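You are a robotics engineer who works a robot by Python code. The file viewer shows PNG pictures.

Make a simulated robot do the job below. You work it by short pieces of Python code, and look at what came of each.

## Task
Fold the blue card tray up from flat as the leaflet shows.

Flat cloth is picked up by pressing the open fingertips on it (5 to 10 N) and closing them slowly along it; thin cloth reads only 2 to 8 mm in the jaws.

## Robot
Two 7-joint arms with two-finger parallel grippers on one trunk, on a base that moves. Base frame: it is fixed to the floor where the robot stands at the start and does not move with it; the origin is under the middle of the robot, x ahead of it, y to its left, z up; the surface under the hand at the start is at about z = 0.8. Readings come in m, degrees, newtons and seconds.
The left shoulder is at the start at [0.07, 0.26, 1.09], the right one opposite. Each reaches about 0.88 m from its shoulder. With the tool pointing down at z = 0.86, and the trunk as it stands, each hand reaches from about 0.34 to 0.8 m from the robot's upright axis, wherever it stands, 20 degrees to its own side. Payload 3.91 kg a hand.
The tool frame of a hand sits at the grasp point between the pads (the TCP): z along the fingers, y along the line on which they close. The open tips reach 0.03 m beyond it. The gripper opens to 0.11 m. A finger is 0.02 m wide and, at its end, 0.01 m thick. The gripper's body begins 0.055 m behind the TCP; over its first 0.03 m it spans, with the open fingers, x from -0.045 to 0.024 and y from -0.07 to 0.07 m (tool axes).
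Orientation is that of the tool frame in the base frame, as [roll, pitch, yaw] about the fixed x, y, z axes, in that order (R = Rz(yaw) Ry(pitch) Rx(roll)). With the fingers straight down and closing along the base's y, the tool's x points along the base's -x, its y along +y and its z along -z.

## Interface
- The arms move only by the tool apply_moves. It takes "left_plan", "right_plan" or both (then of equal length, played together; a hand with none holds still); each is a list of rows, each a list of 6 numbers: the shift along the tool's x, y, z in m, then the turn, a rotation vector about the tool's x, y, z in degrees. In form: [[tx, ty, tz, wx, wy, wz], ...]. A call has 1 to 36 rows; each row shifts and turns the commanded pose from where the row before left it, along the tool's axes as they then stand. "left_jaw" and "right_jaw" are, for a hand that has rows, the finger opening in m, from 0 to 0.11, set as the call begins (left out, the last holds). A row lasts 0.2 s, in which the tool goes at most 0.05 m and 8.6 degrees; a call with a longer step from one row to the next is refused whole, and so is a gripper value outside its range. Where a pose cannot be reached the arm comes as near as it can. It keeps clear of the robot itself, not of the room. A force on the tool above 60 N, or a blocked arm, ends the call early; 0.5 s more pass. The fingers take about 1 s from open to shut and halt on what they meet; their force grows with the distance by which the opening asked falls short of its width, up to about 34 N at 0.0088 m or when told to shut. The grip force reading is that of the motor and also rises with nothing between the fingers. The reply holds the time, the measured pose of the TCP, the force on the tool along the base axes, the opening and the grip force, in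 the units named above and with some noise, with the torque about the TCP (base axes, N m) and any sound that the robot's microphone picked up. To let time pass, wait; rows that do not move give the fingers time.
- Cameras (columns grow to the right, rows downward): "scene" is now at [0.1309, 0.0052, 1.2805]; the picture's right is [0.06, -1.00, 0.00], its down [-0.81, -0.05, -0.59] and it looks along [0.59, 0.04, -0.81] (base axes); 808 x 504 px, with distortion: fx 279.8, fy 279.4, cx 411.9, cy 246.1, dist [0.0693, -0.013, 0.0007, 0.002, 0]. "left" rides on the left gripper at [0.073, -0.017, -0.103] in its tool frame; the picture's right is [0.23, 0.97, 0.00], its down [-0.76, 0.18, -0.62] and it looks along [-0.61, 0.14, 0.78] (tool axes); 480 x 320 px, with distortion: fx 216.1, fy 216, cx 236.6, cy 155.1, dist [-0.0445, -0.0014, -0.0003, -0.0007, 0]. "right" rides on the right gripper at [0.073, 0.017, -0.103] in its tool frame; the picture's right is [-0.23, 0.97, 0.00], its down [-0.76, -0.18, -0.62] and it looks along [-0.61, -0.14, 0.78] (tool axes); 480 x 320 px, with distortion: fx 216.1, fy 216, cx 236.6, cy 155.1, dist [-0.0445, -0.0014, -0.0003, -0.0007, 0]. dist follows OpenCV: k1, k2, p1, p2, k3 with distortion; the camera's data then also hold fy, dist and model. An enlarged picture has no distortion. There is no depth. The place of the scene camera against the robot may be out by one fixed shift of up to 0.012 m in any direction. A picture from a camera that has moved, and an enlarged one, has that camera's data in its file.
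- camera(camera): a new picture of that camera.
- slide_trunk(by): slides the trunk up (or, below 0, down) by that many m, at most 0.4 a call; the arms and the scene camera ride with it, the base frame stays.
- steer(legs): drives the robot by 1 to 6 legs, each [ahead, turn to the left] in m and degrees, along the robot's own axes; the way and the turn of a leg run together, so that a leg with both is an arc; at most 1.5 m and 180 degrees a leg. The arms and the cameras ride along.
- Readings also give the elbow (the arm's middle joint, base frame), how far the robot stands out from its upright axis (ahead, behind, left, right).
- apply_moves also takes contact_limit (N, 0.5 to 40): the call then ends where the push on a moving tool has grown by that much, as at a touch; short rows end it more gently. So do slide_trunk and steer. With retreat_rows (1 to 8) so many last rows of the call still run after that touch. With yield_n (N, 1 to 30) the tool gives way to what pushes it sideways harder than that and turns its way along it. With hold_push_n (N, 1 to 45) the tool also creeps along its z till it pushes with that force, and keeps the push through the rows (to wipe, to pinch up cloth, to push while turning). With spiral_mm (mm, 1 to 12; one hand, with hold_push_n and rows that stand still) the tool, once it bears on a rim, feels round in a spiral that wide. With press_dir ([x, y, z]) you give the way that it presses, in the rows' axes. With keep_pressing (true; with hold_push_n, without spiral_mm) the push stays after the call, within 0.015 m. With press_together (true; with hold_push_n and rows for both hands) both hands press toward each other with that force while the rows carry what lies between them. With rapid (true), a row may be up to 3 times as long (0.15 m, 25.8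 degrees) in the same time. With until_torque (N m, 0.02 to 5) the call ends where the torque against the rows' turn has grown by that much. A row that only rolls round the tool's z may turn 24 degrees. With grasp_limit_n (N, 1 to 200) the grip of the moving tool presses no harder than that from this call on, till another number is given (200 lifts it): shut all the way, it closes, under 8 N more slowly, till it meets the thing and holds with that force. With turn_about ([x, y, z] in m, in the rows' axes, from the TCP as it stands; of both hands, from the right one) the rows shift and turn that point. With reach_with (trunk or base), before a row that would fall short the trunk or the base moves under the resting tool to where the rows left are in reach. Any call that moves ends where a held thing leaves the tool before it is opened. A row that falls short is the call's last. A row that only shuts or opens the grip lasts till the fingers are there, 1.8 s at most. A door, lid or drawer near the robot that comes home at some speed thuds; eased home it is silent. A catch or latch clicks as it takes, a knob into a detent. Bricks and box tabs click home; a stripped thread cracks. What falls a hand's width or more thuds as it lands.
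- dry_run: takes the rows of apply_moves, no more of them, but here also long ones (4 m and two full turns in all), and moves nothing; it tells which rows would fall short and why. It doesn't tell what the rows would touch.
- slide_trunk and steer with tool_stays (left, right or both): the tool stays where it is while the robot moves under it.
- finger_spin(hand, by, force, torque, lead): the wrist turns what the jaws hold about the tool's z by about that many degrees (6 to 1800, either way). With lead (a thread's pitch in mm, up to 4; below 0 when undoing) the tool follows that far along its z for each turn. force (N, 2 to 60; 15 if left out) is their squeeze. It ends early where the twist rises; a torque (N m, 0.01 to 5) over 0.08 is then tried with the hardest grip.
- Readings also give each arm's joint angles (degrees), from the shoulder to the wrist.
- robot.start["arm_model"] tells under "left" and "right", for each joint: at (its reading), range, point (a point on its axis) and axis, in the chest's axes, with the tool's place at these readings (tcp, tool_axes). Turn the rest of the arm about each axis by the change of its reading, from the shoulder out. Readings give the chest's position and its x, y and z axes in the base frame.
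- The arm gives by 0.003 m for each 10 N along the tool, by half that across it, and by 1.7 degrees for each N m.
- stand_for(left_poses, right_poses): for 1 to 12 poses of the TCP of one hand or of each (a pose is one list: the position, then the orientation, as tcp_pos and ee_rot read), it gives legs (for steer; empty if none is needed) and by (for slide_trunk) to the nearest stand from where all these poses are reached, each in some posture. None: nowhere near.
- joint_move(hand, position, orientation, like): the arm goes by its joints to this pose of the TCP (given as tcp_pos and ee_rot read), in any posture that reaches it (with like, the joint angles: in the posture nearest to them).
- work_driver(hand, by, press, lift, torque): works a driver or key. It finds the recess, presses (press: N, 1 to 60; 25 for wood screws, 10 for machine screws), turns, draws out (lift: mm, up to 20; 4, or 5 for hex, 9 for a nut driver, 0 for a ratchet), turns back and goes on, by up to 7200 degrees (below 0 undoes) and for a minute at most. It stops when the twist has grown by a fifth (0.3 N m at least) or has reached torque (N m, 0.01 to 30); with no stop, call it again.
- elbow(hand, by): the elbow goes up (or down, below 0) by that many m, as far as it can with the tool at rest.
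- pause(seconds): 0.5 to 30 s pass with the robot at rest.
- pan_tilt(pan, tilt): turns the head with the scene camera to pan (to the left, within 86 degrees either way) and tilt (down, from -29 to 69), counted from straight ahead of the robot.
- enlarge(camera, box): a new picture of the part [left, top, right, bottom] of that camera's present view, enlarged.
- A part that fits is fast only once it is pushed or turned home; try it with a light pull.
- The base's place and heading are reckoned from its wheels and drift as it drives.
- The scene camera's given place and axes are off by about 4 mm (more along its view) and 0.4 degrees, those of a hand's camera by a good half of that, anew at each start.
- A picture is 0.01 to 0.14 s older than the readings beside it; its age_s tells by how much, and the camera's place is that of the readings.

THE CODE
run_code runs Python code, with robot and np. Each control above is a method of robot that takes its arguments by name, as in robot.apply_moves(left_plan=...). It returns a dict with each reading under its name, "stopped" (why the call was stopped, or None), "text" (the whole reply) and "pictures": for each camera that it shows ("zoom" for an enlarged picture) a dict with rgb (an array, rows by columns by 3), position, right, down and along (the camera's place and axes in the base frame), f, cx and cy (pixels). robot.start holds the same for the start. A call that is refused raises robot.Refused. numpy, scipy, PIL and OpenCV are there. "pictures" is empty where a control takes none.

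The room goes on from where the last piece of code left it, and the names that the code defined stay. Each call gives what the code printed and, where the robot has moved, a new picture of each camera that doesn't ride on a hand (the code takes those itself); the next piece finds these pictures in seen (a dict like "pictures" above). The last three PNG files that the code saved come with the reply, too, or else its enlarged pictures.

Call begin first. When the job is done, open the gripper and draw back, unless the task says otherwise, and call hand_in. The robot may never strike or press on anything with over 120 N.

Request:
begin()

```text
The code runs in /workdir/runs/start0.
time: 0.0
left_tcp_pos: [0.5635, 0.2887, 1.0999]
left_ee_rot: [-180.0, 0.0, -180.0]
left_contact_force: [-0.5, -0.3, 0.1]
left_moment: [0.0, -0.01, -0.01]
left_finger_gap: 0.1098
left_grasp_force: 0.0
left_joint angles: [137.2, 21.8, -129.6, 78.1, -83.6, 45.4, 133.3]
left_elbow: [0.3277, 0.3775, 1.3434]
right_tcp_pos: [0.3582, -0.146, 1.0921]
right_ee_rot: [179.8, 0.1, -179.9]
right_contact_force: [0.3, 0.1, 0.0]
right_moment: [-0.06, 0.01, 0.0]
right_finger_gap: 0.1099
right_grasp_force: 0.3
right_joint angles: [134.2, 25.4, -86.8, 126.5, -81.6, 44.9, -164.2]
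right_elbow: [0.3238, -0.3938, 1.3378]
trunk travel left (down, up): [-0.6, 0.34]
robot x, y, heading: [0.0006, -0.0007, -0.1]
stands out: [0.617, 0.284, 0.462, 0.456]
chest position: [-0.0002, 0.0008, 1.0889]
chest axes: [[1.0, 0.0, -0.0002], [0.0, 1.0, 0.0], [0.0002, 0.0, 1.0]]
head pan, tilt: [3.7, 54.0]
at 0 s; pictures: scene
```

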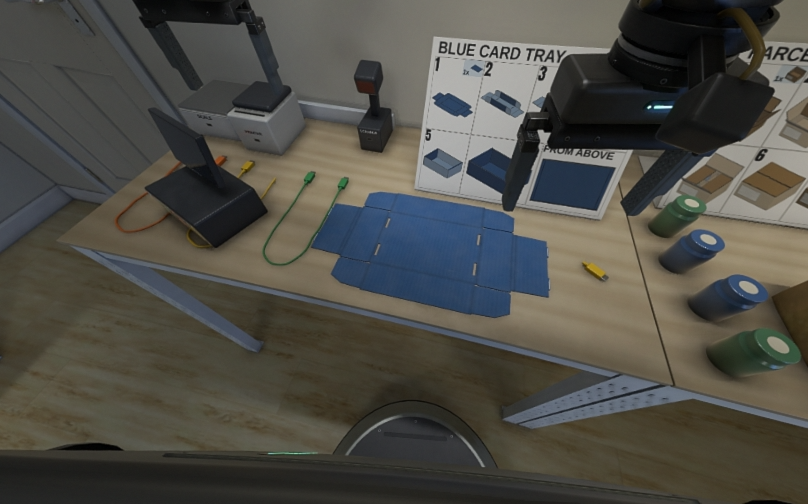

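```python
import json
for k,v in robot.start.items():
    if k not in ('pictures','text'): print(k, v)
p=robot.start['pictures']['scene']
print({k:v for k,v in p.items() if k!='rgb'})
r=robot.enlarge(camera='scene',box=[400,25,660,230])
r=robot.enlarge(camera='scene',box=[290,170,580,330])
```

```text
stopped None
time 0.0
left_tcp_pos [0.5635, 0.2887, 1.0999]
left_ee_rot [-180.0, 0.0, -180.0]
left_contact_force [-0.5, -0.3, 0.1]
left_moment [0.0, -0.01, -0.01]
left_finger_gap 0.1098
left_grasp_force 0.0
left_joint angles [137.2, 21.8, -129.6, 78.1, -83.6, 45.4, 133.3]
left_elbow [0.3277, 0.3775, 1.3434]
right_tcp_pos [0.3582, -0.146, 1.0921]
right_ee_rot [179.8, 0.1, -179.9]
right_contact_force [0.3, 0.1, 0.0]
right_moment [-0.06, 0.01, 0.0]
right_finger_gap 0.1099
right_grasp_force 0.3
right_joint angles [134.2, 25.4, -86.8, 126.5, -81.6, 44.9, -164.2]
right_elbow [0.3238, -0.3938, 1.3378]
trunk travel left (down, up) [-0.6, 0.34]
robot x, y, heading [0.0006, -0.0007, -0.1]
stands out [0.617, 0.284, 0.462, 0.456]
chest position [-0.0002, 0.0008, 1.0889]
chest axes [[1.0, 0.0, -0.0002], [0.0, 1.0, 0.0], [0.0002, 0.0, 1.0]]
head pan, tilt [3.7, 54.0]
arm_model {'left': {'at': [137.17, 21.78, -129.56, 78.06, -83.65, 45.44, 133.26], 'range': [[-66.0, 170.0], [-23.0, 147.0], [-147.0, 147.0], [2.0, 144.0], [-84.0, 84.0], [-115.0, 115.0], [-172.0, 172.0]], 'point': [[0.0698, 0.1878, 0.0001], [0.0698, 0.2601, 0.0001], [0.1415, 0.3022, 0.0774], [0.3292, 0.3783, 0.2509], [0.5246, 0.2494, 0.255], [0.5625, 0.2896, 0.2006], [0.5625, 0.2896, 0.1456]], 'axis': [[0.0, -1.0, 0.0], [-0.7334, 0.0, 0.6798], [-0.6312, -0.371, -0.6811], [0.4049, 0.5914, -0.6974], [-0.4807, -0.5111, -0.7125], [-0.7282, 0.6853, -0.0002], [-0.0002, 0.0001, 1.0]], 'slides': [False, False, False, False, False,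 False, False], 'tcp': [0.5625, 0.2896, 0.0106], 'tool_axes': [[-1.0, 0.0001, -0.0002], [0.0001, 1.0, -0.0001], [0.0002, -0.0001, -1.0]]}, 'right': {'at': [134.16, 25.43, -86.79, 126.53, -81.57, 44.92, -164.18], 'range': [[-66.0, 170.0], [-23.0, 147.0], [-147.0, 147.0], [2.0, 144.0], [-84.0, 84.0], [-115.0, 115.0], [-172.0, 172.0]], 'point': [[0.0698, -0.1878, 0.0001], [0.0698, -0.2602, 0.0001], [0.1434, -0.3089, 0.0715], [0.3233, -0.3947, 0.2487], [0.3049, -0.1613, 0.2469], [0.3577, -0.1463, 0.1921], [0.3578, -0.1462, 0.1371]], 'axis': [[0.0, -1.0, 0.0], [0.6968, 0.0, -0.7173], [0.6478, -0.4295, 0.6292], [-0.7129, -0.0506, 0.6994], [0.6804, 0.1917, 0.7074], [-0.2725, 0.9621, 0.0014], [0.0014, 0.0018, -1.0]], 'slides': [False, False, False, False, False, False, False], 'tcp': [0.358, -0.146, 0.0021], 'tool_axes': [[-1.0, 0.0001, -0.0014], [0.0001, 1.0, 0.0018], [0.0014, 0.0018, -1.0]]}}
{'position': array([0.1309, 0.0052, 1.2805]), 'right': array([ 0.0642, -0.9979,  0.    ]), 'down': array([-0.8078, -0.052 , -0.5872]), 'along': array([ 0.586 ,  0.0377, -0.8095]), 'f': 279.8, 'cx': 411.9, 'cy': 246.1, 'fy': 279.4, 'dist': array([ 0.0693, -0.013 ,  0.0007,  0.002 ,  0.    ]), 'model': 'radial', 'age_s': 0.048}
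at 0 s; pictures: 002_zoom.png, 003_zoom.png
```

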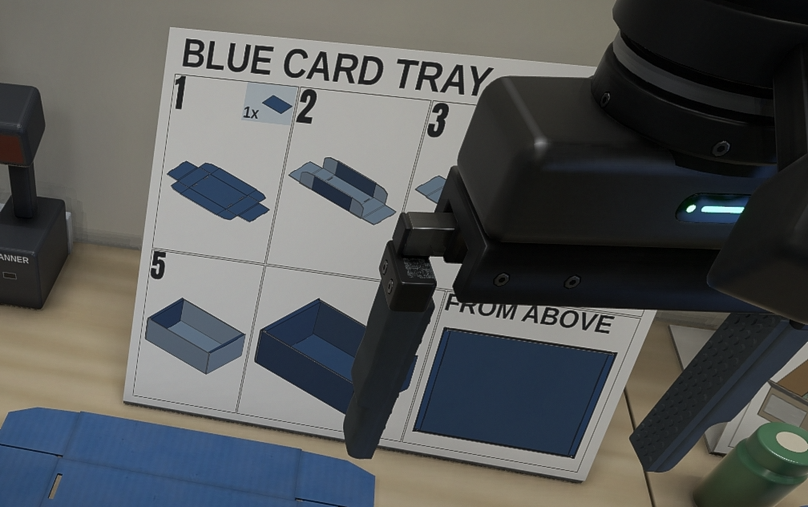

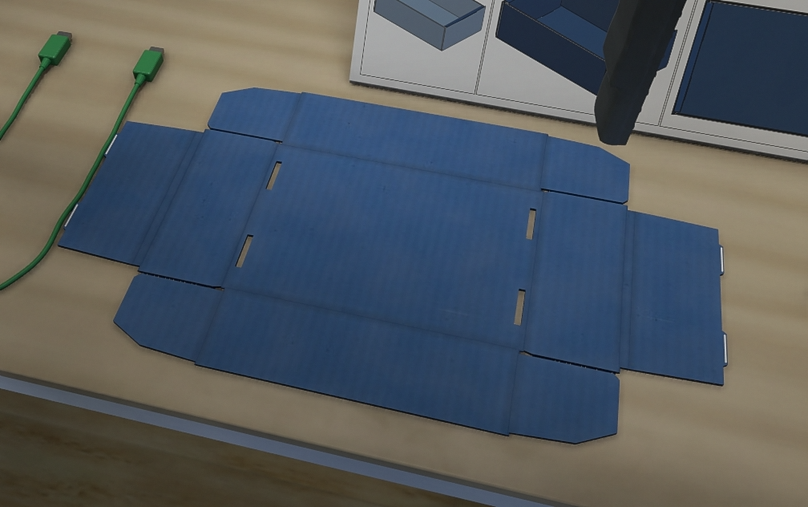

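```python
import numpy as np, cv2
from PIL import Image
from scipy.spatial.transform import Rotation as Rot
np.set_printoptions(precision=4,suppress=True,linewidth=160)
S={'last':robot.start}
def upd(r):
    if 'left_tcp_pos' in r: S['last']=r
    return r
def pose(h):
    r=S['last']; return np.array(r[h+'_tcp_pos']), Rot.from_euler('xyz',r[h+'_ee_rot'],degrees=True).as_matrix()
def show(r=None):
    r=r or S['last']
    print('t',r['time'],'stopped',r['stopped'])
    for h in('left','right'):
        print(' ',h,r[h+'_tcp_pos'],r[h+'_ee_rot'],'F',r[h+'_contact_force'],'gap',r[h+'_finger_gap'],'gf',r[h+'_grasp_force'],'j',r[h+'_joint angles'])
r=upd(robot.apply_moves(right_plan=[[0.0,-0.04,-0.02,0,0,0]]*5))
print(r['text'])
print(r.keys(), r['pictures'].keys())
r=robot.enlarge(camera='scene',box=[410,25,650,230])
```

```text
time: 1.7
left_tcp_pos: [0.5635, 0.2882, 1.1]
left_ee_rot: [-180.0, 0.0, -180.0]
left_contact_force: [-0.6, -0.1, 0.2]
left_moment: [0.0, -0.04, -0.01]
left_finger_gap: 0.1098
left_grasp_force: 0.1
left_joint angles: [137.1, 21.8, -129.6, 78.1, -83.6, 45.4, 133.3]
left_elbow: [0.3294, 0.3788, 1.3399]
right_tcp_pos: [0.3554, -0.2065, 1.1252]
right_ee_rot: [179.5, 0.7, 179.1]
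right_contact_force: [0.1, -0.2, 0.7]
right_moment: [-0.02, -0.01, 0.0]
right_finger_gap: 0.1099
right_grasp_force: 0.0
right_joint angles: [169.4, 23.6, -136.0, 127.1, -43.0, 52.9, -172.4]
right_elbow: [0.157, -0.394, 1.4377]
right hand out of reach, approached as far as the arm can: row 2 (row 2: joint 1, 7 at its end (1 is at the shoulder); short by 0.021 m and 1.0 degrees)
right joints allow a turn about the tool's z of: [340.0, 0.0]
trunk travel left (down, up): [-0.6, 0.34]
robot x, y, heading: [0.0006, -0.0007, -0.1]
stands out: [0.617, 0.284, 0.462, 0.469]
chest position: [-0.0004, 0.0005, 1.0892]
chest axes: [[1.0, -0.0001, 0.0], [0.0001, 1.0, 0.0003], [0.0, -0.0003, 1.0]]
head pan, tilt: [3.7, 54.0]
dict_keys(['stopped', 'text', 'time', 'left_tcp_pos', 'left_ee_rot', 'left_contact_force', 'left_moment', 'left_finger_gap', 'left_grasp_force', 'left_joint angles', 'left_elbow', 'right_tcp_pos', 'right_ee_rot', 'right_contact_force', 'right_moment', 'right_finger_gap', 'right_grasp_force', 'right_joint angles', 'right_elbow', 'right hand out of reach, approached as far as the arm can', "right joints allow a turn about the tool's z of", 'trunk travel left (down, up)', 'robot x, y, heading', 'stands out', 'chest position', 'chest axes', 'head pan, tilt', 'pictures']) dict_keys([])
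at 2 s; pictures: scene, 005_zoom.png
```

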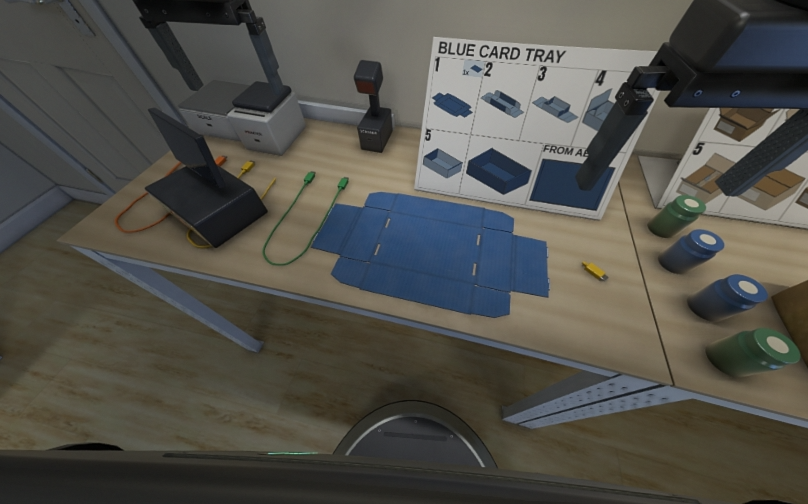

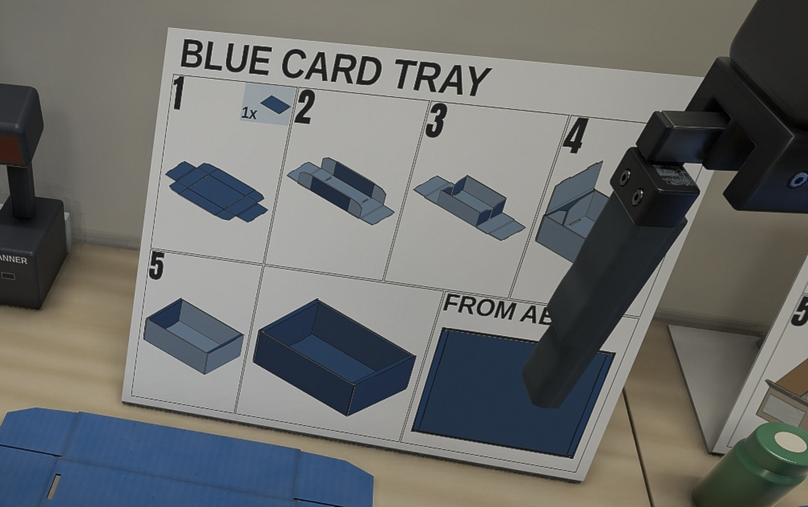

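```python
r=upd(robot.joint_move(hand='right',position=[0.45,-0.36,1.12],orientation=[180,0,180]))
show()
r=robot.enlarge(camera='scene',box=[425,50,540,135])
r=robot.enlarge(camera='scene',box=[525,55,655,150])
r=robot.enlarge(camera='scene',box=[412,120,630,225])
```

```text
t 7.9 stopped None
  left [0.5635, 0.2883, 1.1] [-180.0, 0.0, -180.0] F [0.1, 0.3, -0.1] gap 0.1098 gf 0.0 j [137.2, 21.8, -129.6, 78.0, -83.7, 45.5, 133.2]
  right [0.4504, -0.3607, 1.1207] [180.0, 0.0, 180.0] F [-0.7, 0.2, -0.3] gap 0.1099 gf 0.1 j [156.3, 35.9, -138.7, 104.8, -78.2, 46.8, 141.0]
at 8 s; pictures: scene, 008_zoom.png, 009_zoom.png, 010_zoom.png
```

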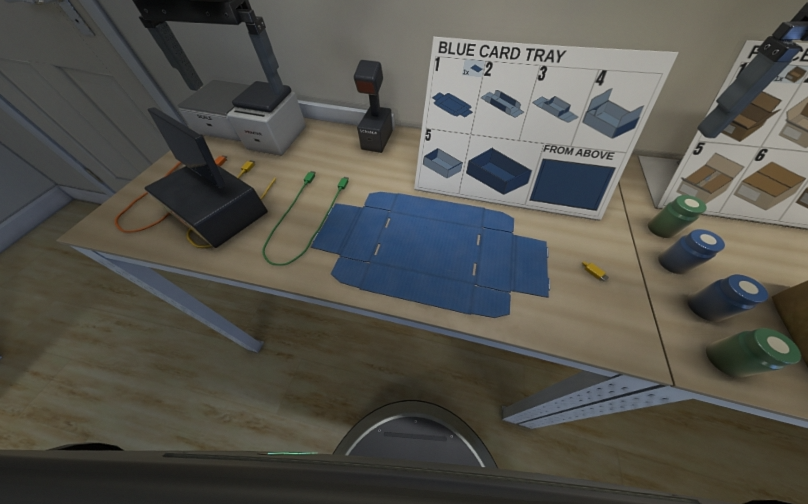

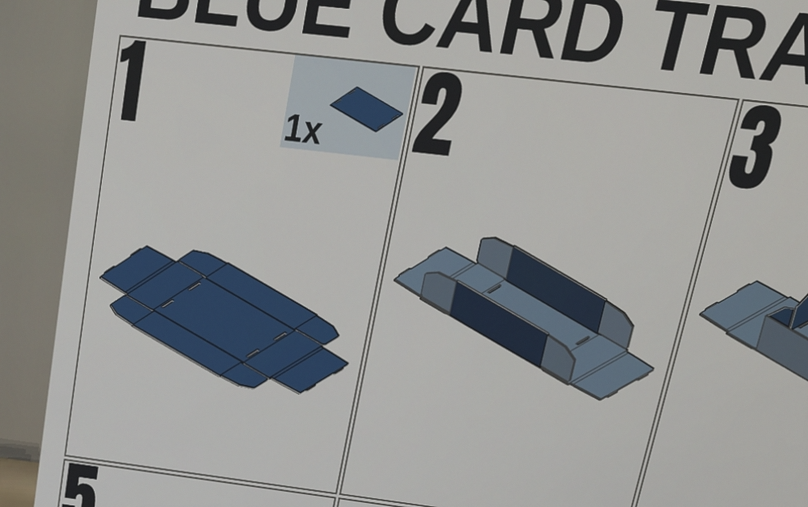

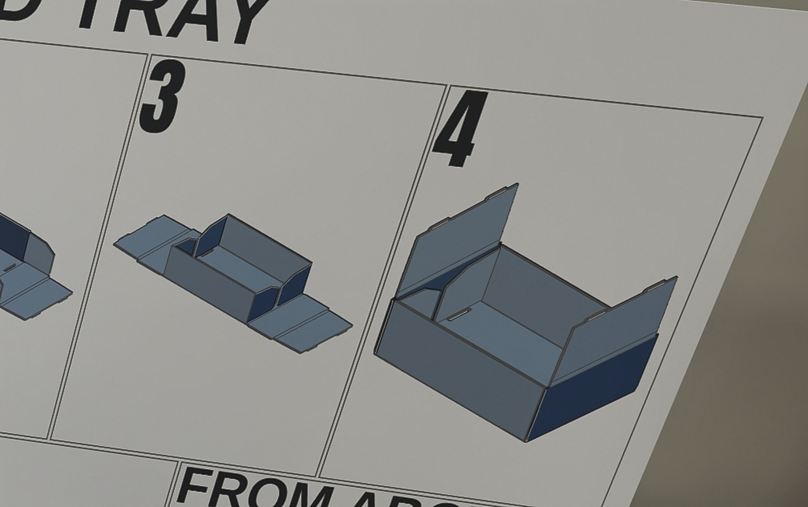

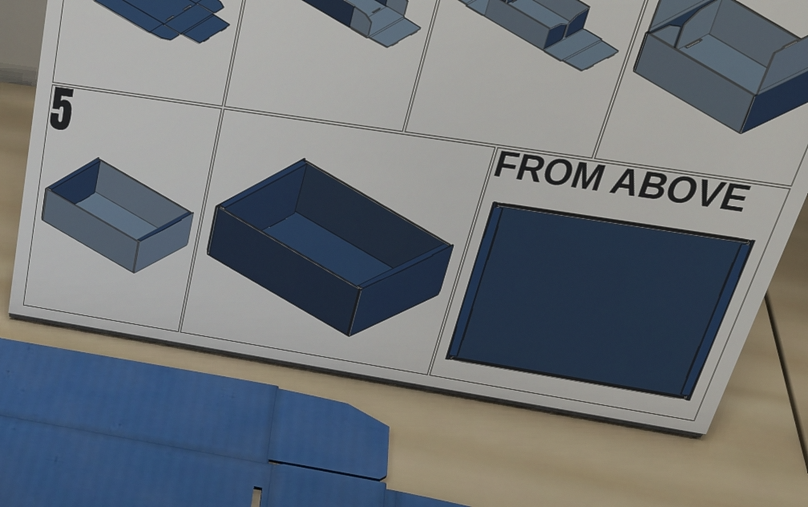

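```python
def camK(p):
    return np.array([[p['f'],0,p['cx']],[0,p.get('fy',p['f']),p['cy']],[0,0,1.]]), np.array(p.get('dist',np.zeros(5)) if p.get('dist',None) is not None else np.zeros(5),float)
def camR(p): return np.array([p['right'],p['down'],p['along']],float)
def proj(p,X):
    X=np.atleast_2d(np.array(X,float)); K,d=camK(p)
    Xc=(X-np.array(p['position']))@camR(p).T
    uv,_=cv2.projectPoints(Xc.reshape(-1,1,3),np.zeros(3),np.zeros(3),K,d)
    return uv.reshape(-1,2)
def ray(p,uv):
    K,d=camK(p)
    n=cv2.undistortPoints(np.array(uv,float).reshape(-1,1,2),K,d).reshape(-1,2)
    v=np.c_[n,np.ones(len(n))]@camR(p)
    return v/np.linalg.norm(v,axis=1,keepdims=True)
def onz(p,uv,z):
    v=ray(p,uv); o=np.array(p['position'])
    return o+v*((z-o[2])/v[:,2])[:,None]
def tri(obs):
    A=np.zeros((3,3));b=np.zeros(3)
    for p,uv in obs:
        v=ray(p,uv)[0];M=np.eye(3)-np.outer(v,v);A+=M;b+=M@np.array(p['position'])
    X=np.linalg.solve(A,b)
    return X,[float(np.linalg.norm(np.cross(X-p['position'],ray(p,uv)[0]))) for p,uv in obs]
def ortho(p,z,x0,x1,y0,y1,res=0.001,grid=0.05):
    xs=np.arange(x1,x0,-res); ys=np.arange(y1,y0,-res)
    XX,YY=np.meshgrid(xs,ys,indexing='ij')
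    uv=proj(p,np.c_[XX.ravel(),YY.ravel(),np.full(XX.size,z)]).reshape(XX.shape+(2,)).astype(np.float32)
    im=cv2.remap(np.ascontiguousarray(p['rgb']),uv[...,0],uv[...,1],cv2.INTER_CUBIC)
    if grid:
        for x in np.arange(np.ceil(x0/grid)*grid,x1,grid):
            i=int(round((x1-x)/res)); cv2.line(im,(0,i),(8,i),(255,0,0),1); cv2.putText(im,'%.2f'%x,(9,i+4),0,0.4,(255,0,0),1)
        for y in np.arange(np.ceil(y0/grid)*grid,y1,grid):
            j=int(round((y1-y)/res)); cv2.line(im,(j,0),(j,8),(255,0,0),1); cv2.putText(im,'%.2f'%y,(j-15,20),0,0.4,(255,0,0),1)
    return im
def save(im,name): Image.fromarray(im).save(name)
p=robot.camera(camera='scene')['pictures']['scene']
save(ortho(p,0.8,0.28,0.9,-0.55,0.55),'o.png')
print({k:v for k,v in r['pictures']['zoom'].items() if k!='rgb'})
pl=robot.camera(camera='left')['pictures']['left']
save(pl['rgb'],'l.png')
pr=robot.camera(camera='right')['pictures']['right']
save(pr['rgb'],'r.png')
```

```text
{'position': array([0.1309, 0.0048, 1.2804]), 'right': array([ 0.0642, -0.9979, -0.0003]), 'down': array([-0.8078, -0.0518, -0.5872]), 'along': array([ 0.586 ,  0.0379, -0.8094]), 'f': 1077.3, 'cx': -0.1, 'cy': 532.8, 'age_s': 0.036}
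at 8 s; pictures: o.png, l.png, r.png
```

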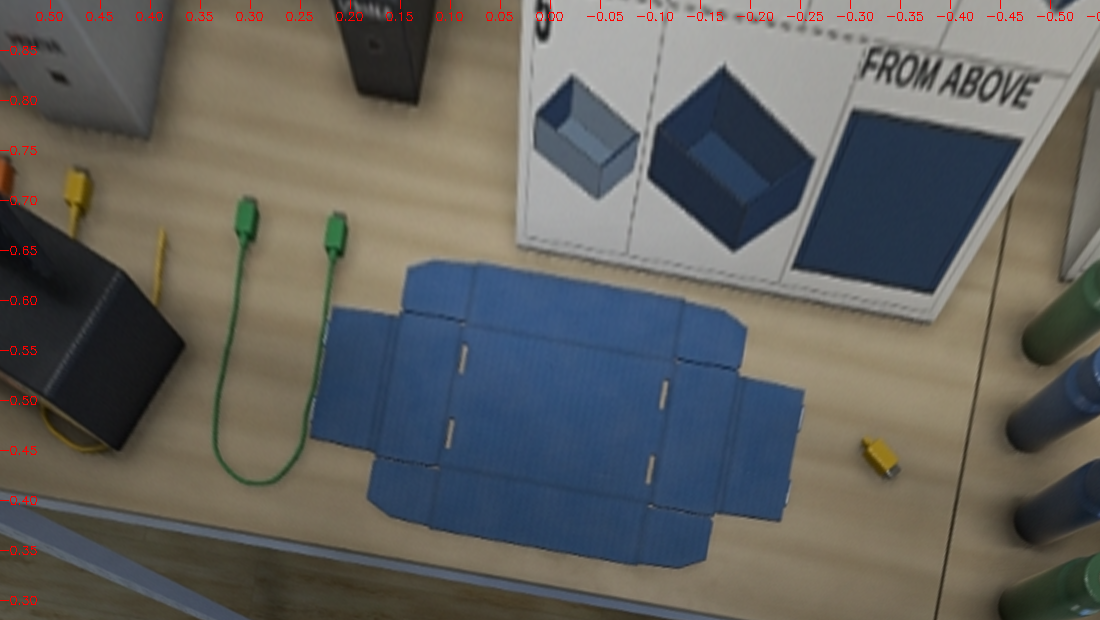

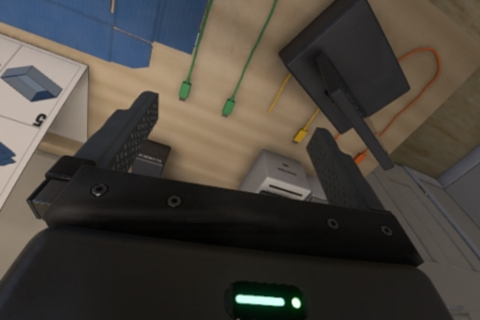

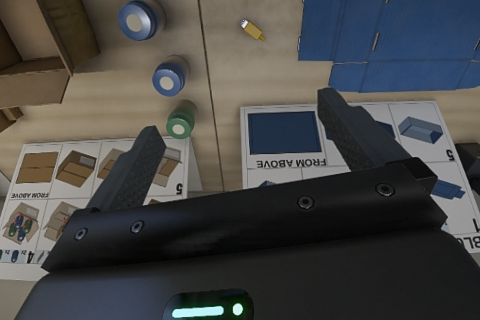

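```python
def Rz(a): return Rot.from_euler('z',a,degrees=True).as_matrix()
def Rx(a): return Rot.from_euler('x',a,degrees=True).as_matrix()
def Ry(a): return Rot.from_euler('y',a,degrees=True).as_matrix()
RD=np.diag([-1.,1.,-1.])
def eul(R): return Rot.from_matrix(R).as_euler('xyz',degrees=True).tolist()
def interp(p0,R0,p1,R1,n):
    rv=Rot.from_matrix(R0.T@R1).as_rotvec()
    return [(p0+(p1-p0)*i/n, R0@Rot.from_rotvec(rv*i/n).as_matrix()) for i in range(1,n+1)]
def nsteps(p0,R0,p1,R1,step,astep):
    return max(1,int(np.ceil(np.linalg.norm(p1-p0)/step-1e-6)),int(np.ceil(np.degrees(Rot.from_matrix(R0.T@R1).magnitude())/astep-1e-6)))
def rows_of(p0,R0,poses):
    rows=[]
    for p,R in poses:
        rows.append([float(x) for x in np.r_[R0.T@(p-p0),Rot.from_matrix(R0.T@R).as_rotvec(degrees=True)]]); p0,R0=p,R
    return rows
def densify(p0,R0,wps,step,astep):
    out=[]
    for p,R in wps:
        p=np.array(p,float); R=R0 if R is None else R
        out+=interp(p0,R0,p,R,nsteps(p0,R0,p,R,step,astep)); p0,R0=p,R
    return out
def warn(r):
    for l in r['text'].split('\n'):
        if not any(l.startswith(k) for k in ('time','left_','right_','trunk travel','robot x','stands out','chest','head pan','left joints allow','right joints allow')): print('  !',l)
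def mv(h,wps,step=0.03,astep=7,jaw=None,quiet=False,**kw):
    p0,R0=pose(h); rows=rows_of(p0,R0,densify(p0,R0,wps,step,astep))
    for i in range(0,len(rows),36):
        a={h+'_plan':rows[i:i+36]}
        if jaw is not None: a[h+'_jaw']=jaw
        r=upd(robot.apply_moves(**a,**kw)); warn(r)
        if r['stopped']: break
    if not quiet: print(h,r[h+'_tcp_pos'],r[h+'_ee_rot'],'F',r[h+'_contact_force'],'gap',r[h+'_finger_gap'],'stop',r['stopped'])
    return r
def dry(h,wps,step=0.05,astep=8):
    p0,R0=pose(h); rows=rows_of(p0,R0,[(np.array(p,float),R) for p,R in wps])
    r=robot.dry_run(**{h+'_plan':rows}); print(r['text']); return r
def cam(c): return robot.camera(camera=c)['pictures'][c]
def zoom(c,box): return robot.enlarge(camera=c,box=[int(b) for b in box])['pictures']['zoom']
z1=zoom('scene',[300,185,435,300]); z2=zoom('scene',[430,200,565,325])
z3=zoom('right',[280,0,480,130])
```

```text
at 8 s; pictures: 015_zoom.png, 016_zoom.png, 017_zoom.png
```

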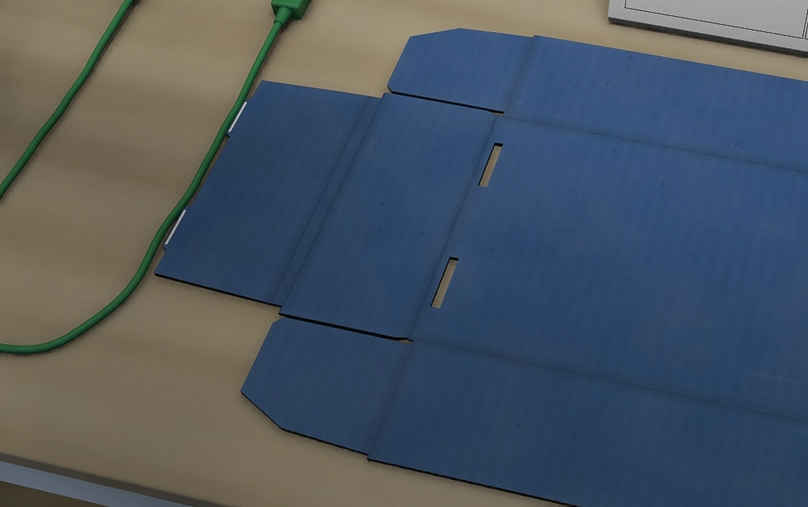

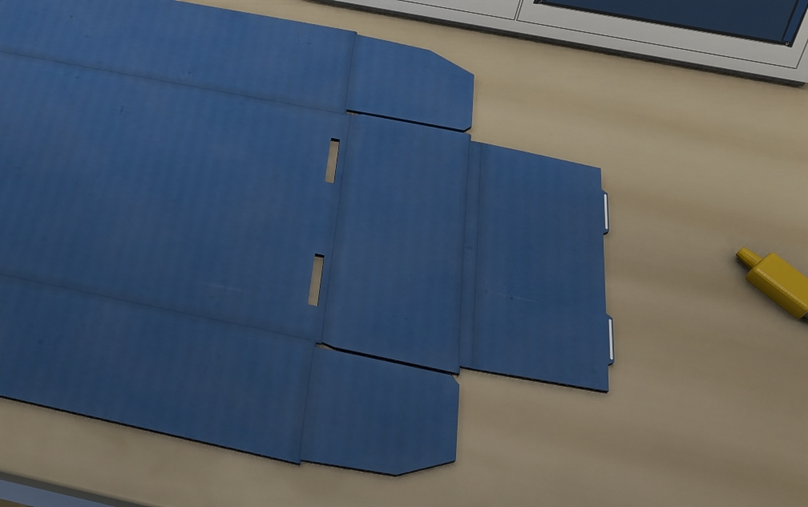

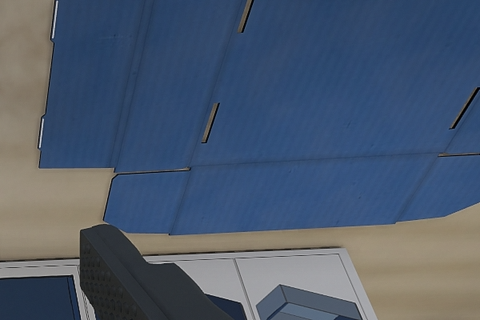

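```python
AM=robot.start['arm_model']
def fk(h,q,chest=None,all_=False):
    m=AM[h]; T=np.eye(4); pts=[]; axs=[]
    for i in range(7):
        a=np.array(m['axis'][i]);a=a/np.linalg.norm(a);p=np.array(m['point'][i])
        pts.append(T[:3,:3]@p+T[:3,3]); axs.append(T[:3,:3]@a)
        R=Rot.from_rotvec(a*np.radians(q[i]-m['at'][i])).as_matrix()
        Ti=np.eye(4);Ti[:3,:3]=R;Ti[:3,3]=p-R@p
        T=T@Ti
    c=np.array(S['last']['chest position']) if chest is None else np.array(chest)
    P=T[:3,:3]@np.array(m['tcp'])+T[:3,3]+c; R=T[:3,:3]@np.array(m['tool_axes']).T
    if all_: return P,R,np.array(pts)+c,np.array(axs)
    return P,R
for h in('left','right'):
    P,R=fk(h,S['last'][h+'_joint angles']); print(P,eul(R),S['last'][h+'_tcp_pos'])
def ik(h,P,R,q0,chest=None,it=80,margin=3):
    rg=np.array(AM[h]['range']); lo=rg[:,0]+margin; hi=rg[:,1]-margin
    q=np.clip(np.array(q0,float),lo,hi)
    for k in range(it):
        p,r,pts,axs=fk(h,q,chest,True)
        e=np.r_[P-p,0.3*Rot.from_matrix(R@r.T).as_rotvec()]
        if np.linalg.norm(e)<2e-4: break
        J=np.r_[np.cross(axs,p-pts).T,0.3*axs.T]
        free=np.ones(7,bool)
        for _ in range(3):
            Jf=J*free
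            dq=np.degrees(Jf.T@np.linalg.solve(Jf@Jf.T+1e-4*np.eye(6),e))
            bad=((q<=lo+1e-6)&(dq<0))|((q>=hi-1e-6)&(dq>0))
            if not (bad&free).any(): break
            free&=~bad
        dq*=min(1,20/max(np.abs(dq).max(),1e-9))
        q=np.clip(q+dq,lo,hi)
    return q,np.linalg.norm(e)
r=mv('right',[([0.42,-0.12,1.05],RD@Rz(0))])
show()
pr1=cam('right'); save(pr1['rgb'],'r.png')
```

```text
[0.5622 0.2905 1.0998] [-179.9608282668814, -0.004534109087747699, -179.94743379220068] [0.5635, 0.2883, 1.1]
[ 0.4499 -0.3594  1.1188] [-179.9546928416751, 0.13619425653644707, 179.9932992732149] [0.4504, -0.3607, 1.1207]
  ! right hand out of reach, approached as far as the arm can: row 6 (row 6: joint 5, 7 at its end (1 is at the shoulder); short by 0.014 m and 0.0 degrees)
right [0.431, -0.2131, 1.0761] [-179.9, 0.0, -179.9] F [-0.2, 0.8, -0.7] gap 0.1099 stop None
t 9.8 stopped None
  left [0.5635, 0.2888, 1.0999] [-180.0, 0.0, -180.0] F [-0.1, 0.2, -0.5] gap 0.1098 gf 0.0 j [137.2, 21.7, -129.6, 77.9, -83.7, 45.5, 133.1]
  right [0.431, -0.2131, 1.0761] [-179.9, 0.0, -179.9] F [-0.2, 0.8, -0.7] gap 0.1099 gf 0.1 j [135.8, 31.3, -103.1, 116.2, -83.5, 39.6, 172.5]
at 10 s; pictures: scene, r.png
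```

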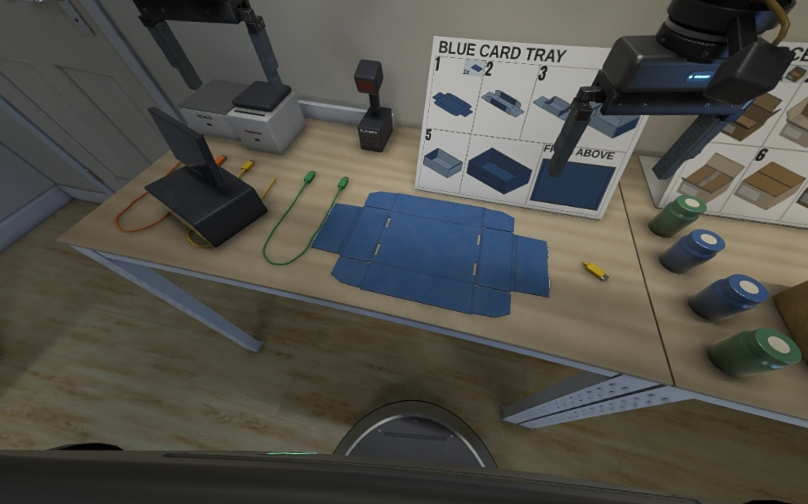

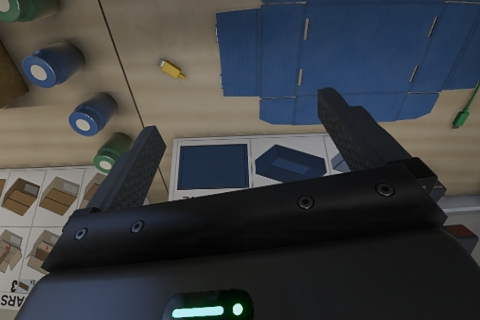

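```python
from scipy.optimize import least_squares
rng=np.random.default_rng(0)
def best_ik(h,P,R,chest=None,n=12,seeds=None):
    rg=np.array(AM[h]['range']); best=None
    for k in range(n):
        q0=seeds[k] if seeds is not None and k<len(seeds) else rg[:,0]+(rg[:,1]-rg[:,0])*rng.uniform(0.2,0.8,7)
        for mg in (25,15,8,2):
            q,e=ik(h,np.array(P,float),R,q0,chest,it=40,margin=mg)
            if e<1e-3:
                m=np.min(np.minimum(q-rg[:,0],rg[:,1]-q))
                if best is None or m>best[0]: best=(m,q)
                break
        if best is not None and best[0]>24: break
    return best
import time
t=time.time()
for cz in (1.09,1.25,1.4):
    for yaw in (0,45,90,135,180,-135,-90,-45):
        b=best_ik('right',[0.48,-0.08,0.85],Rz(yaw)@RD,[0,0,cz],n=3)
        print(cz,yaw,None if b is None else (round(b[0]),b[1].round()))
print(time.time()-t)
```

```text
1.09 0 None
1.09 45 None
1.09 90 (26, array([ 114.,    8., -121.,  107.,  -57.,   15.,   97.]))
1.09 135 (26, array([ 113.,    8., -120.,  107.,  -58.,   15.,   52.]))
1.09 180 (15, array([ 107.,   11., -110.,  106.,  -69.,   12.,    4.]))
1.09 -135 (25, array([ 113.,    8., -119.,  107.,  -59.,   15.,  -38.]))
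1.09 -90 None
1.09 -45 None
1.25 0 None
1.25 45 (25, array([  91.,    7., -121.,   95.,  -59.,   -2.,  133.]))
1.25 90 (25, array([  91.,    7., -121.,   95.,  -59.,   -2.,   88.]))
1.25 135 (25, array([  91.,    7., -121.,   95.,  -59.,   -2.,   43.]))
1.25 180 (25, array([  91.,    6., -122.,   95.,  -58.,   -2.,   -2.]))
1.25 -135 (15, array([  85.,   10., -110.,   94.,  -69.,   -7.,  -51.]))
1.25 -90 None
1.25 -45 None
1.4 0 (16, array([  67.,    6., -113.,   70.,  -59.,  -14.,  156.]))
1.4 45 (25, array([  71.,    3., -122.,   72.,  -53.,   -9.,  116.]))
1.4 90 None
1.4 135 (25, array([  67.,    6., -113.,   70.,  -59.,  -14.,   21.]))
1.4 180 (25, array([  67.,    6., -113.,   70.,  -59.,  -14.,  -24.]))
1.4 -135 (25, array([  67.,    6., -113.,   70.,  -59.,  -14.,  -69.]))
1.4 -90 (16, array([ 15.,  -7., -22.,  78.,  -3., -95., 116.]))
1.4 -45 (15, array([ 23.,  -7., -11.,  67., -69., -92., 127.]))
1.9262096881866455
at 10 s; pictures: none, as the robot has not moved
```

```python
A1=zoom('scene',[300,185,435,300]); A2=zoom('scene',[430,200,565,325])
r=upd(robot.slide_trunk(by=0.2)); show(); print(r['chest position'])
r=upd(robot.pan_tilt(pan=0,tilt=60))
ps=cam('scene'); print(ps['position'])
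print(proj(ps,[[0.59,0.24,0.8],[0.46,0.24,0.8],[0.64,0.1,0.8],[0.33,-0.13,0.8],[0.5,-0.26,0.8]]))
```

```text
t 12.8 stopped None
  left [0.5631, 0.2888, 1.3004] [-180.0, 0.0, -180.0] F [0.3, -0.8, -0.2] gap 0.1098 gf 0.1 j [137.3, 21.7, -129.6, 78.0, -83.7, 45.6, 133.2]
  right [0.431, -0.2138, 1.2767] [180.0, 0.0, -179.9] F [0.3, -0.1, 0.5] gap 0.1099 gf 0.0 j [135.7, 31.2, -103.0, 116.1, -83.6, 39.6, 172.4]
[0.0015, 0.0002, 1.2876]
[0.1237 0.0001 1.4711]
[[329.4113 222.8131]
 [322.0779 262.9569]
 [378.8672 209.2218]
 [465.6936 311.0977]
 [507.6898 250.1656]]
at 14 s; pictures: scene, 021_zoom.png, 022_zoom.png
```

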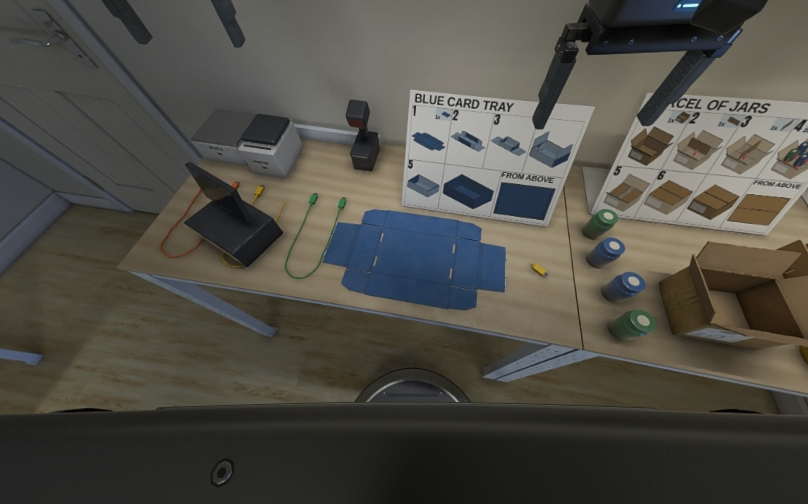

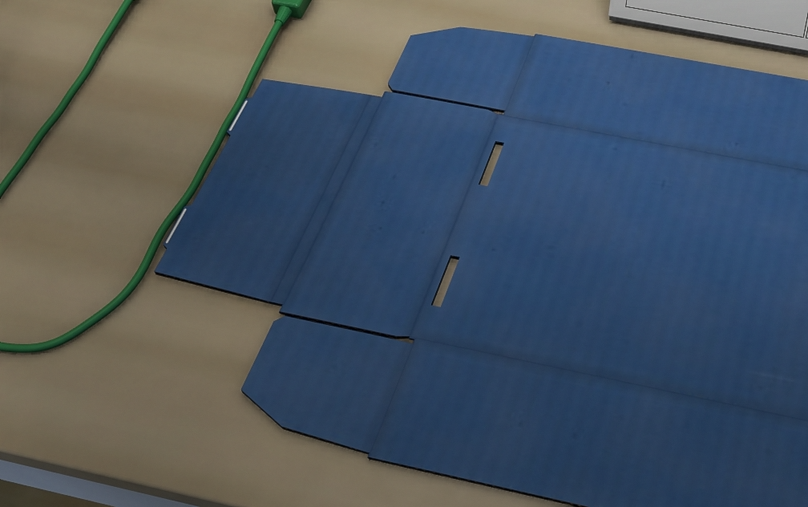

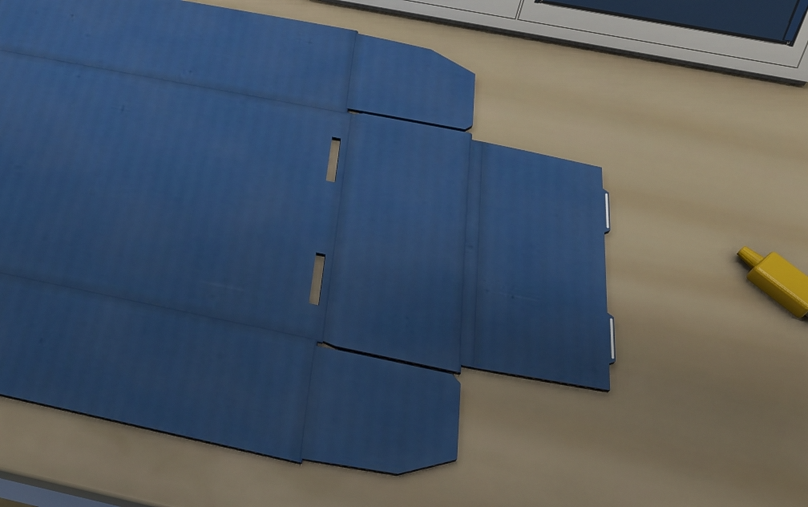

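```python
RN=np.diag([1.,-1.,-1.])
def ori(yaw,tilt=0,roll=0): return Rz(yaw)@Ry(-tilt)@RN@Rz(roll)
def jm(h,P,R,like=None):
    a=dict(hand=h,position=[float(x) for x in P],orientation=eul(R))
    if like is not None: a['like']=[float(x) for x in like]
    r=upd(robot.joint_move(**a)); warn(r)
    print(h,r[h+'_tcp_pos'],r[h+'_ee_rot'],'j',r[h+'_joint angles'],'stop',r['stopped']); return r
b=best_ik('right',[0.45,-0.2,1.1],ori(20,20),seeds=[[85,7,-121,95,-59,-2,0]]);print(b)
r=jm('right',[0.45,-0.2,1.1],ori(20,20),like=b[1])
save(cam('right')['rgb'],'r.png')
```

```text
(np.float64(7.120244294813546), array([ 118.5136,   34.3286, -114.0726,  136.8798,  -64.6214,   -8.8843,  -10.2767]))
right [0.4503, -0.2002, 1.0999] [-179.9, -19.7, 20.2] j [116.0, 34.9, -111.3, 136.5, -67.0, -9.1, -10.7] stop None
at 18 s; pictures: scene, r.png
```

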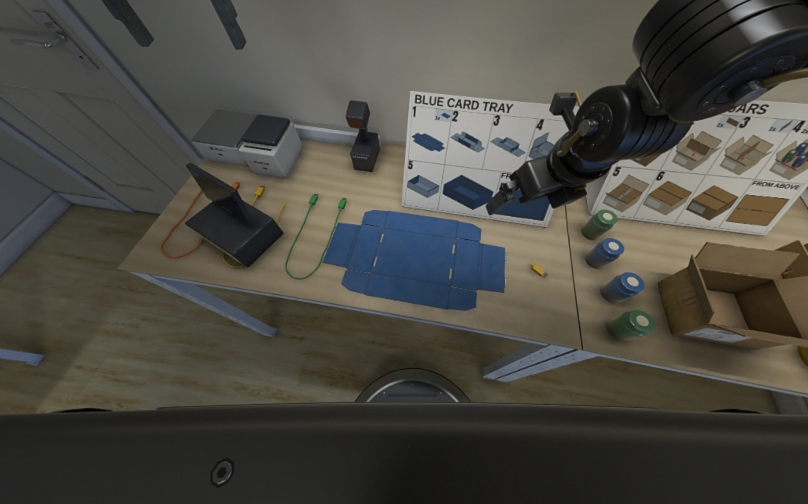

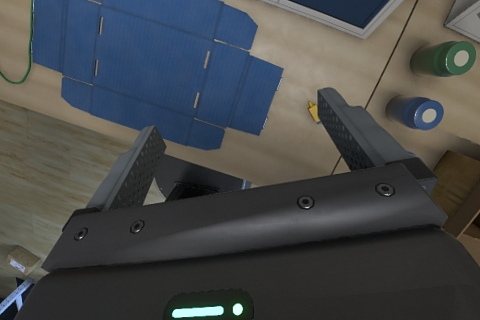

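```python
r=mv('right',[([0.46,-0.14,0.97],ori(0,20))])
show()
p=cam('right'); save(p['rgb'],'r.png'); print(p['position'])
B1=zoom('right',[150,0,420,180]); 
save(B1['rgb'],'b1.png')
save(ortho(B1,0.803,0.3,0.66,-0.28,0.05,res=0.0004,grid=0.02),'o.png')
```

```text
right [0.4616, -0.1384, 0.9705] [179.8, -20.3, -0.1] F [-0.4, 0.2, -0.1] gap 0.1099 stop None
t 19.4 stopped None
  left [0.5619, 0.2887, 1.2999] [-180.0, 0.0, -180.0] F [0.5, 0.2, 0.1] gap 0.1098 gf 0.0 j [137.4, 21.5, -129.8, 77.6, -83.9, 45.9, 132.7]
  right [0.4616, -0.1384, 0.9705] [179.8, -20.3, -0.1] F [-0.4, 0.2, -0.1] gap 0.1099 gf 0.1 j [100.0, 14.8, -119.4, 124.4, -68.4, -25.8, 17.3]
[ 0.4942 -0.1554  1.0908]
at 19 s; pictures: scene, r.png, b1.png, o.png
```

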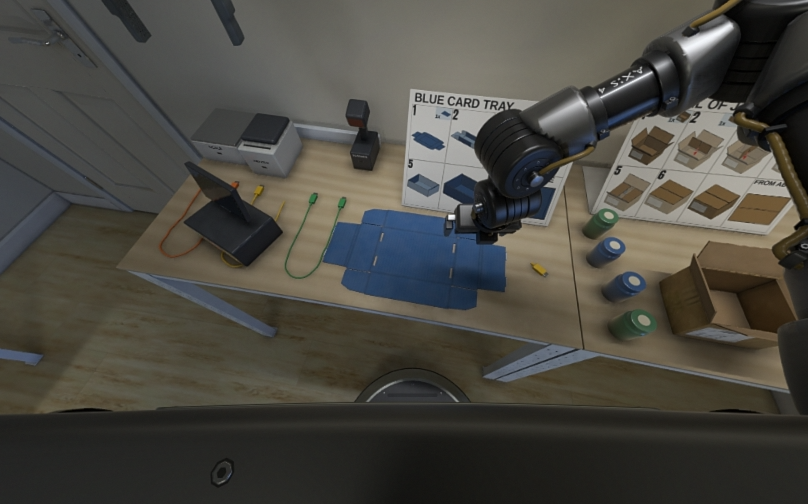

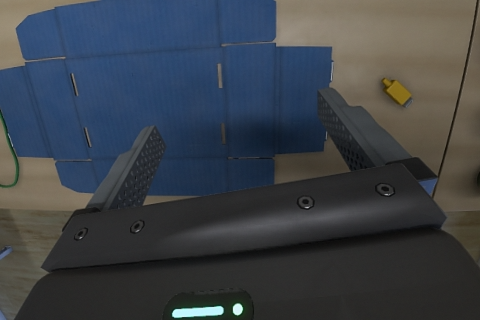

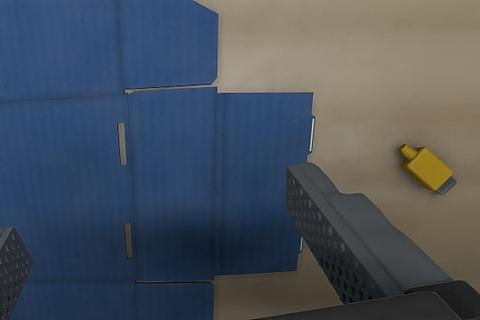

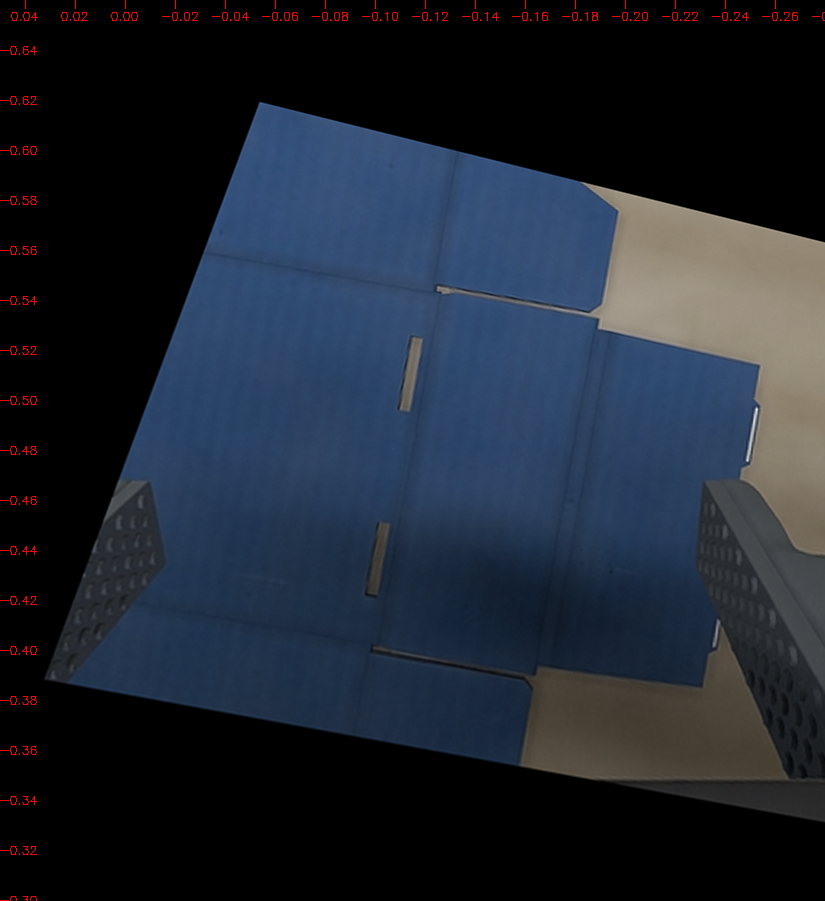

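```python
B={'c':np.array([0.490,-0.008]),'yaw':-10.2}
ZT=0.800
def W(u,v,w=0.0):
    return np.r_[B['c'],ZT]+Rz(B['yaw'])@np.array([u,v,w],float)
def L(P): return (np.array(P,float)-np.r_[B['c'],ZT])@Rz(B['yaw'])
def tiles(c,pts,mag=3):
    p=cam(c); H,Wd=p['rgb'].shape[:2]
    uv=proj(p,pts); x0,y0=np.clip(uv.min(0),0,[Wd,H]); x1,y1=np.clip(uv.max(0),0,[Wd,H])
    tw,th=Wd/mag,H/mag; out=[p]
    nx=int(np.ceil((x1-x0)/(tw*0.85))); ny=int(np.ceil((y1-y0)/(th*0.85)))
    for i in range(max(nx,1)):
        for j in range(max(ny,1)):
            cx=x0+(i+.5)*(x1-x0)/max(nx,1); cy=y0+(j+.5)*(y1-y0)/max(ny,1)
            l=np.clip(cx-tw/2,0,Wd-tw); t=np.clip(cy-th/2,0,H-th)
            out.append(zoom(c,[l,t,l+tw,t+th]))
    return out
def orthoB(ps,w=0.003,u=(-0.17,0.17),v=(-0.27,0.27),res=0.0004,grid=0.02):
    us=np.arange(u[1],u[0],-res); vs=np.arange(v[1],v[0],-res)
    UU,VV=np.meshgrid(us,vs,indexing='ij')
    X=np.c_[UU.ravel(),VV.ravel(),np.full(UU.size,w)]@Rz(B['yaw']).T+np.r_[B['c'],ZT]
    im=np.zeros(UU.shape+(3,),np.uint8)
    if isinstance(ps,dict): ps=[ps]
    for p in ps:
        Xc=(X-p['position'])@camR(p).T; n=Xc[:,:2]/Xc[:,2:]
        K,d=camK(p); r2=(n**2).sum(1); k=1+d[0]*r2+d[1]*r2**2
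        xd=n[:,0]*k+2*d[2]*n[:,0]*n[:,1]+d[3]*(r2+2*n[:,0]**2); yd=n[:,1]*k+d[2]*(r2+2*n[:,1]**2)+2*d[3]*n[:,0]*n[:,1]
        mx=(K[0,0]*xd+K[0,2]).reshape(UU.shape).astype(np.float32); my=(K[1,1]*yd+K[1,2]).reshape(UU.shape).astype(np.float32)
        H,Wd=p['rgb'].shape[:2]; ok=(mx>1)&(mx<Wd-2)&(my>1)&(my<H-2)&(Xc[:,2].reshape(UU.shape)>0)&(r2.reshape(UU.shape)<4)
        t=cv2.remap(np.ascontiguousarray(p['rgb']),mx,my,cv2.INTER_CUBIC); im[ok]=t[ok]
    if grid:
        for x in np.arange(np.ceil(u[0]/grid)*grid,u[1],grid):
            i=int(round((u[1]-x)/res)); cv2.line(im,(0,i),(8,i),(255,0,0),1); cv2.putText(im,'%d'%round(x*1000),(9,i+4),0,0.4,(255,0,0),1)
        for y in np.arange(np.ceil(v[0]/grid)*grid,v[1],grid):
            j=int(round((v[1]-y)/res)); cv2.line(im,(j,0),(j,8),(255,0,0),1); cv2.putText(im,'%d'%round(y*1000),(j-12,20),0,0.4,(255,0,0),1)
    return im
corn=lambda: [W(a,b) for a in(-.15,.15) for b in(-.26,.26)]
r=mv('right',[([0.44,-0.03,0.99],ori(-22,38))])
T1=tiles('right',corn(),4); print(T1[0]['position'])
save(T1[0]['rgb'],'r.png'); save(orthoB(T1),'o1.png')
```

```text
right [0.439, -0.0305, 0.9895] [-179.7, -38.1, -22.4] F [-0.1, 0.2, -0.9] gap 0.1099 stop None
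[ 0.4255 -0.044   1.1148]
at 21 s; pictures: scene, r.png, o1.png
```

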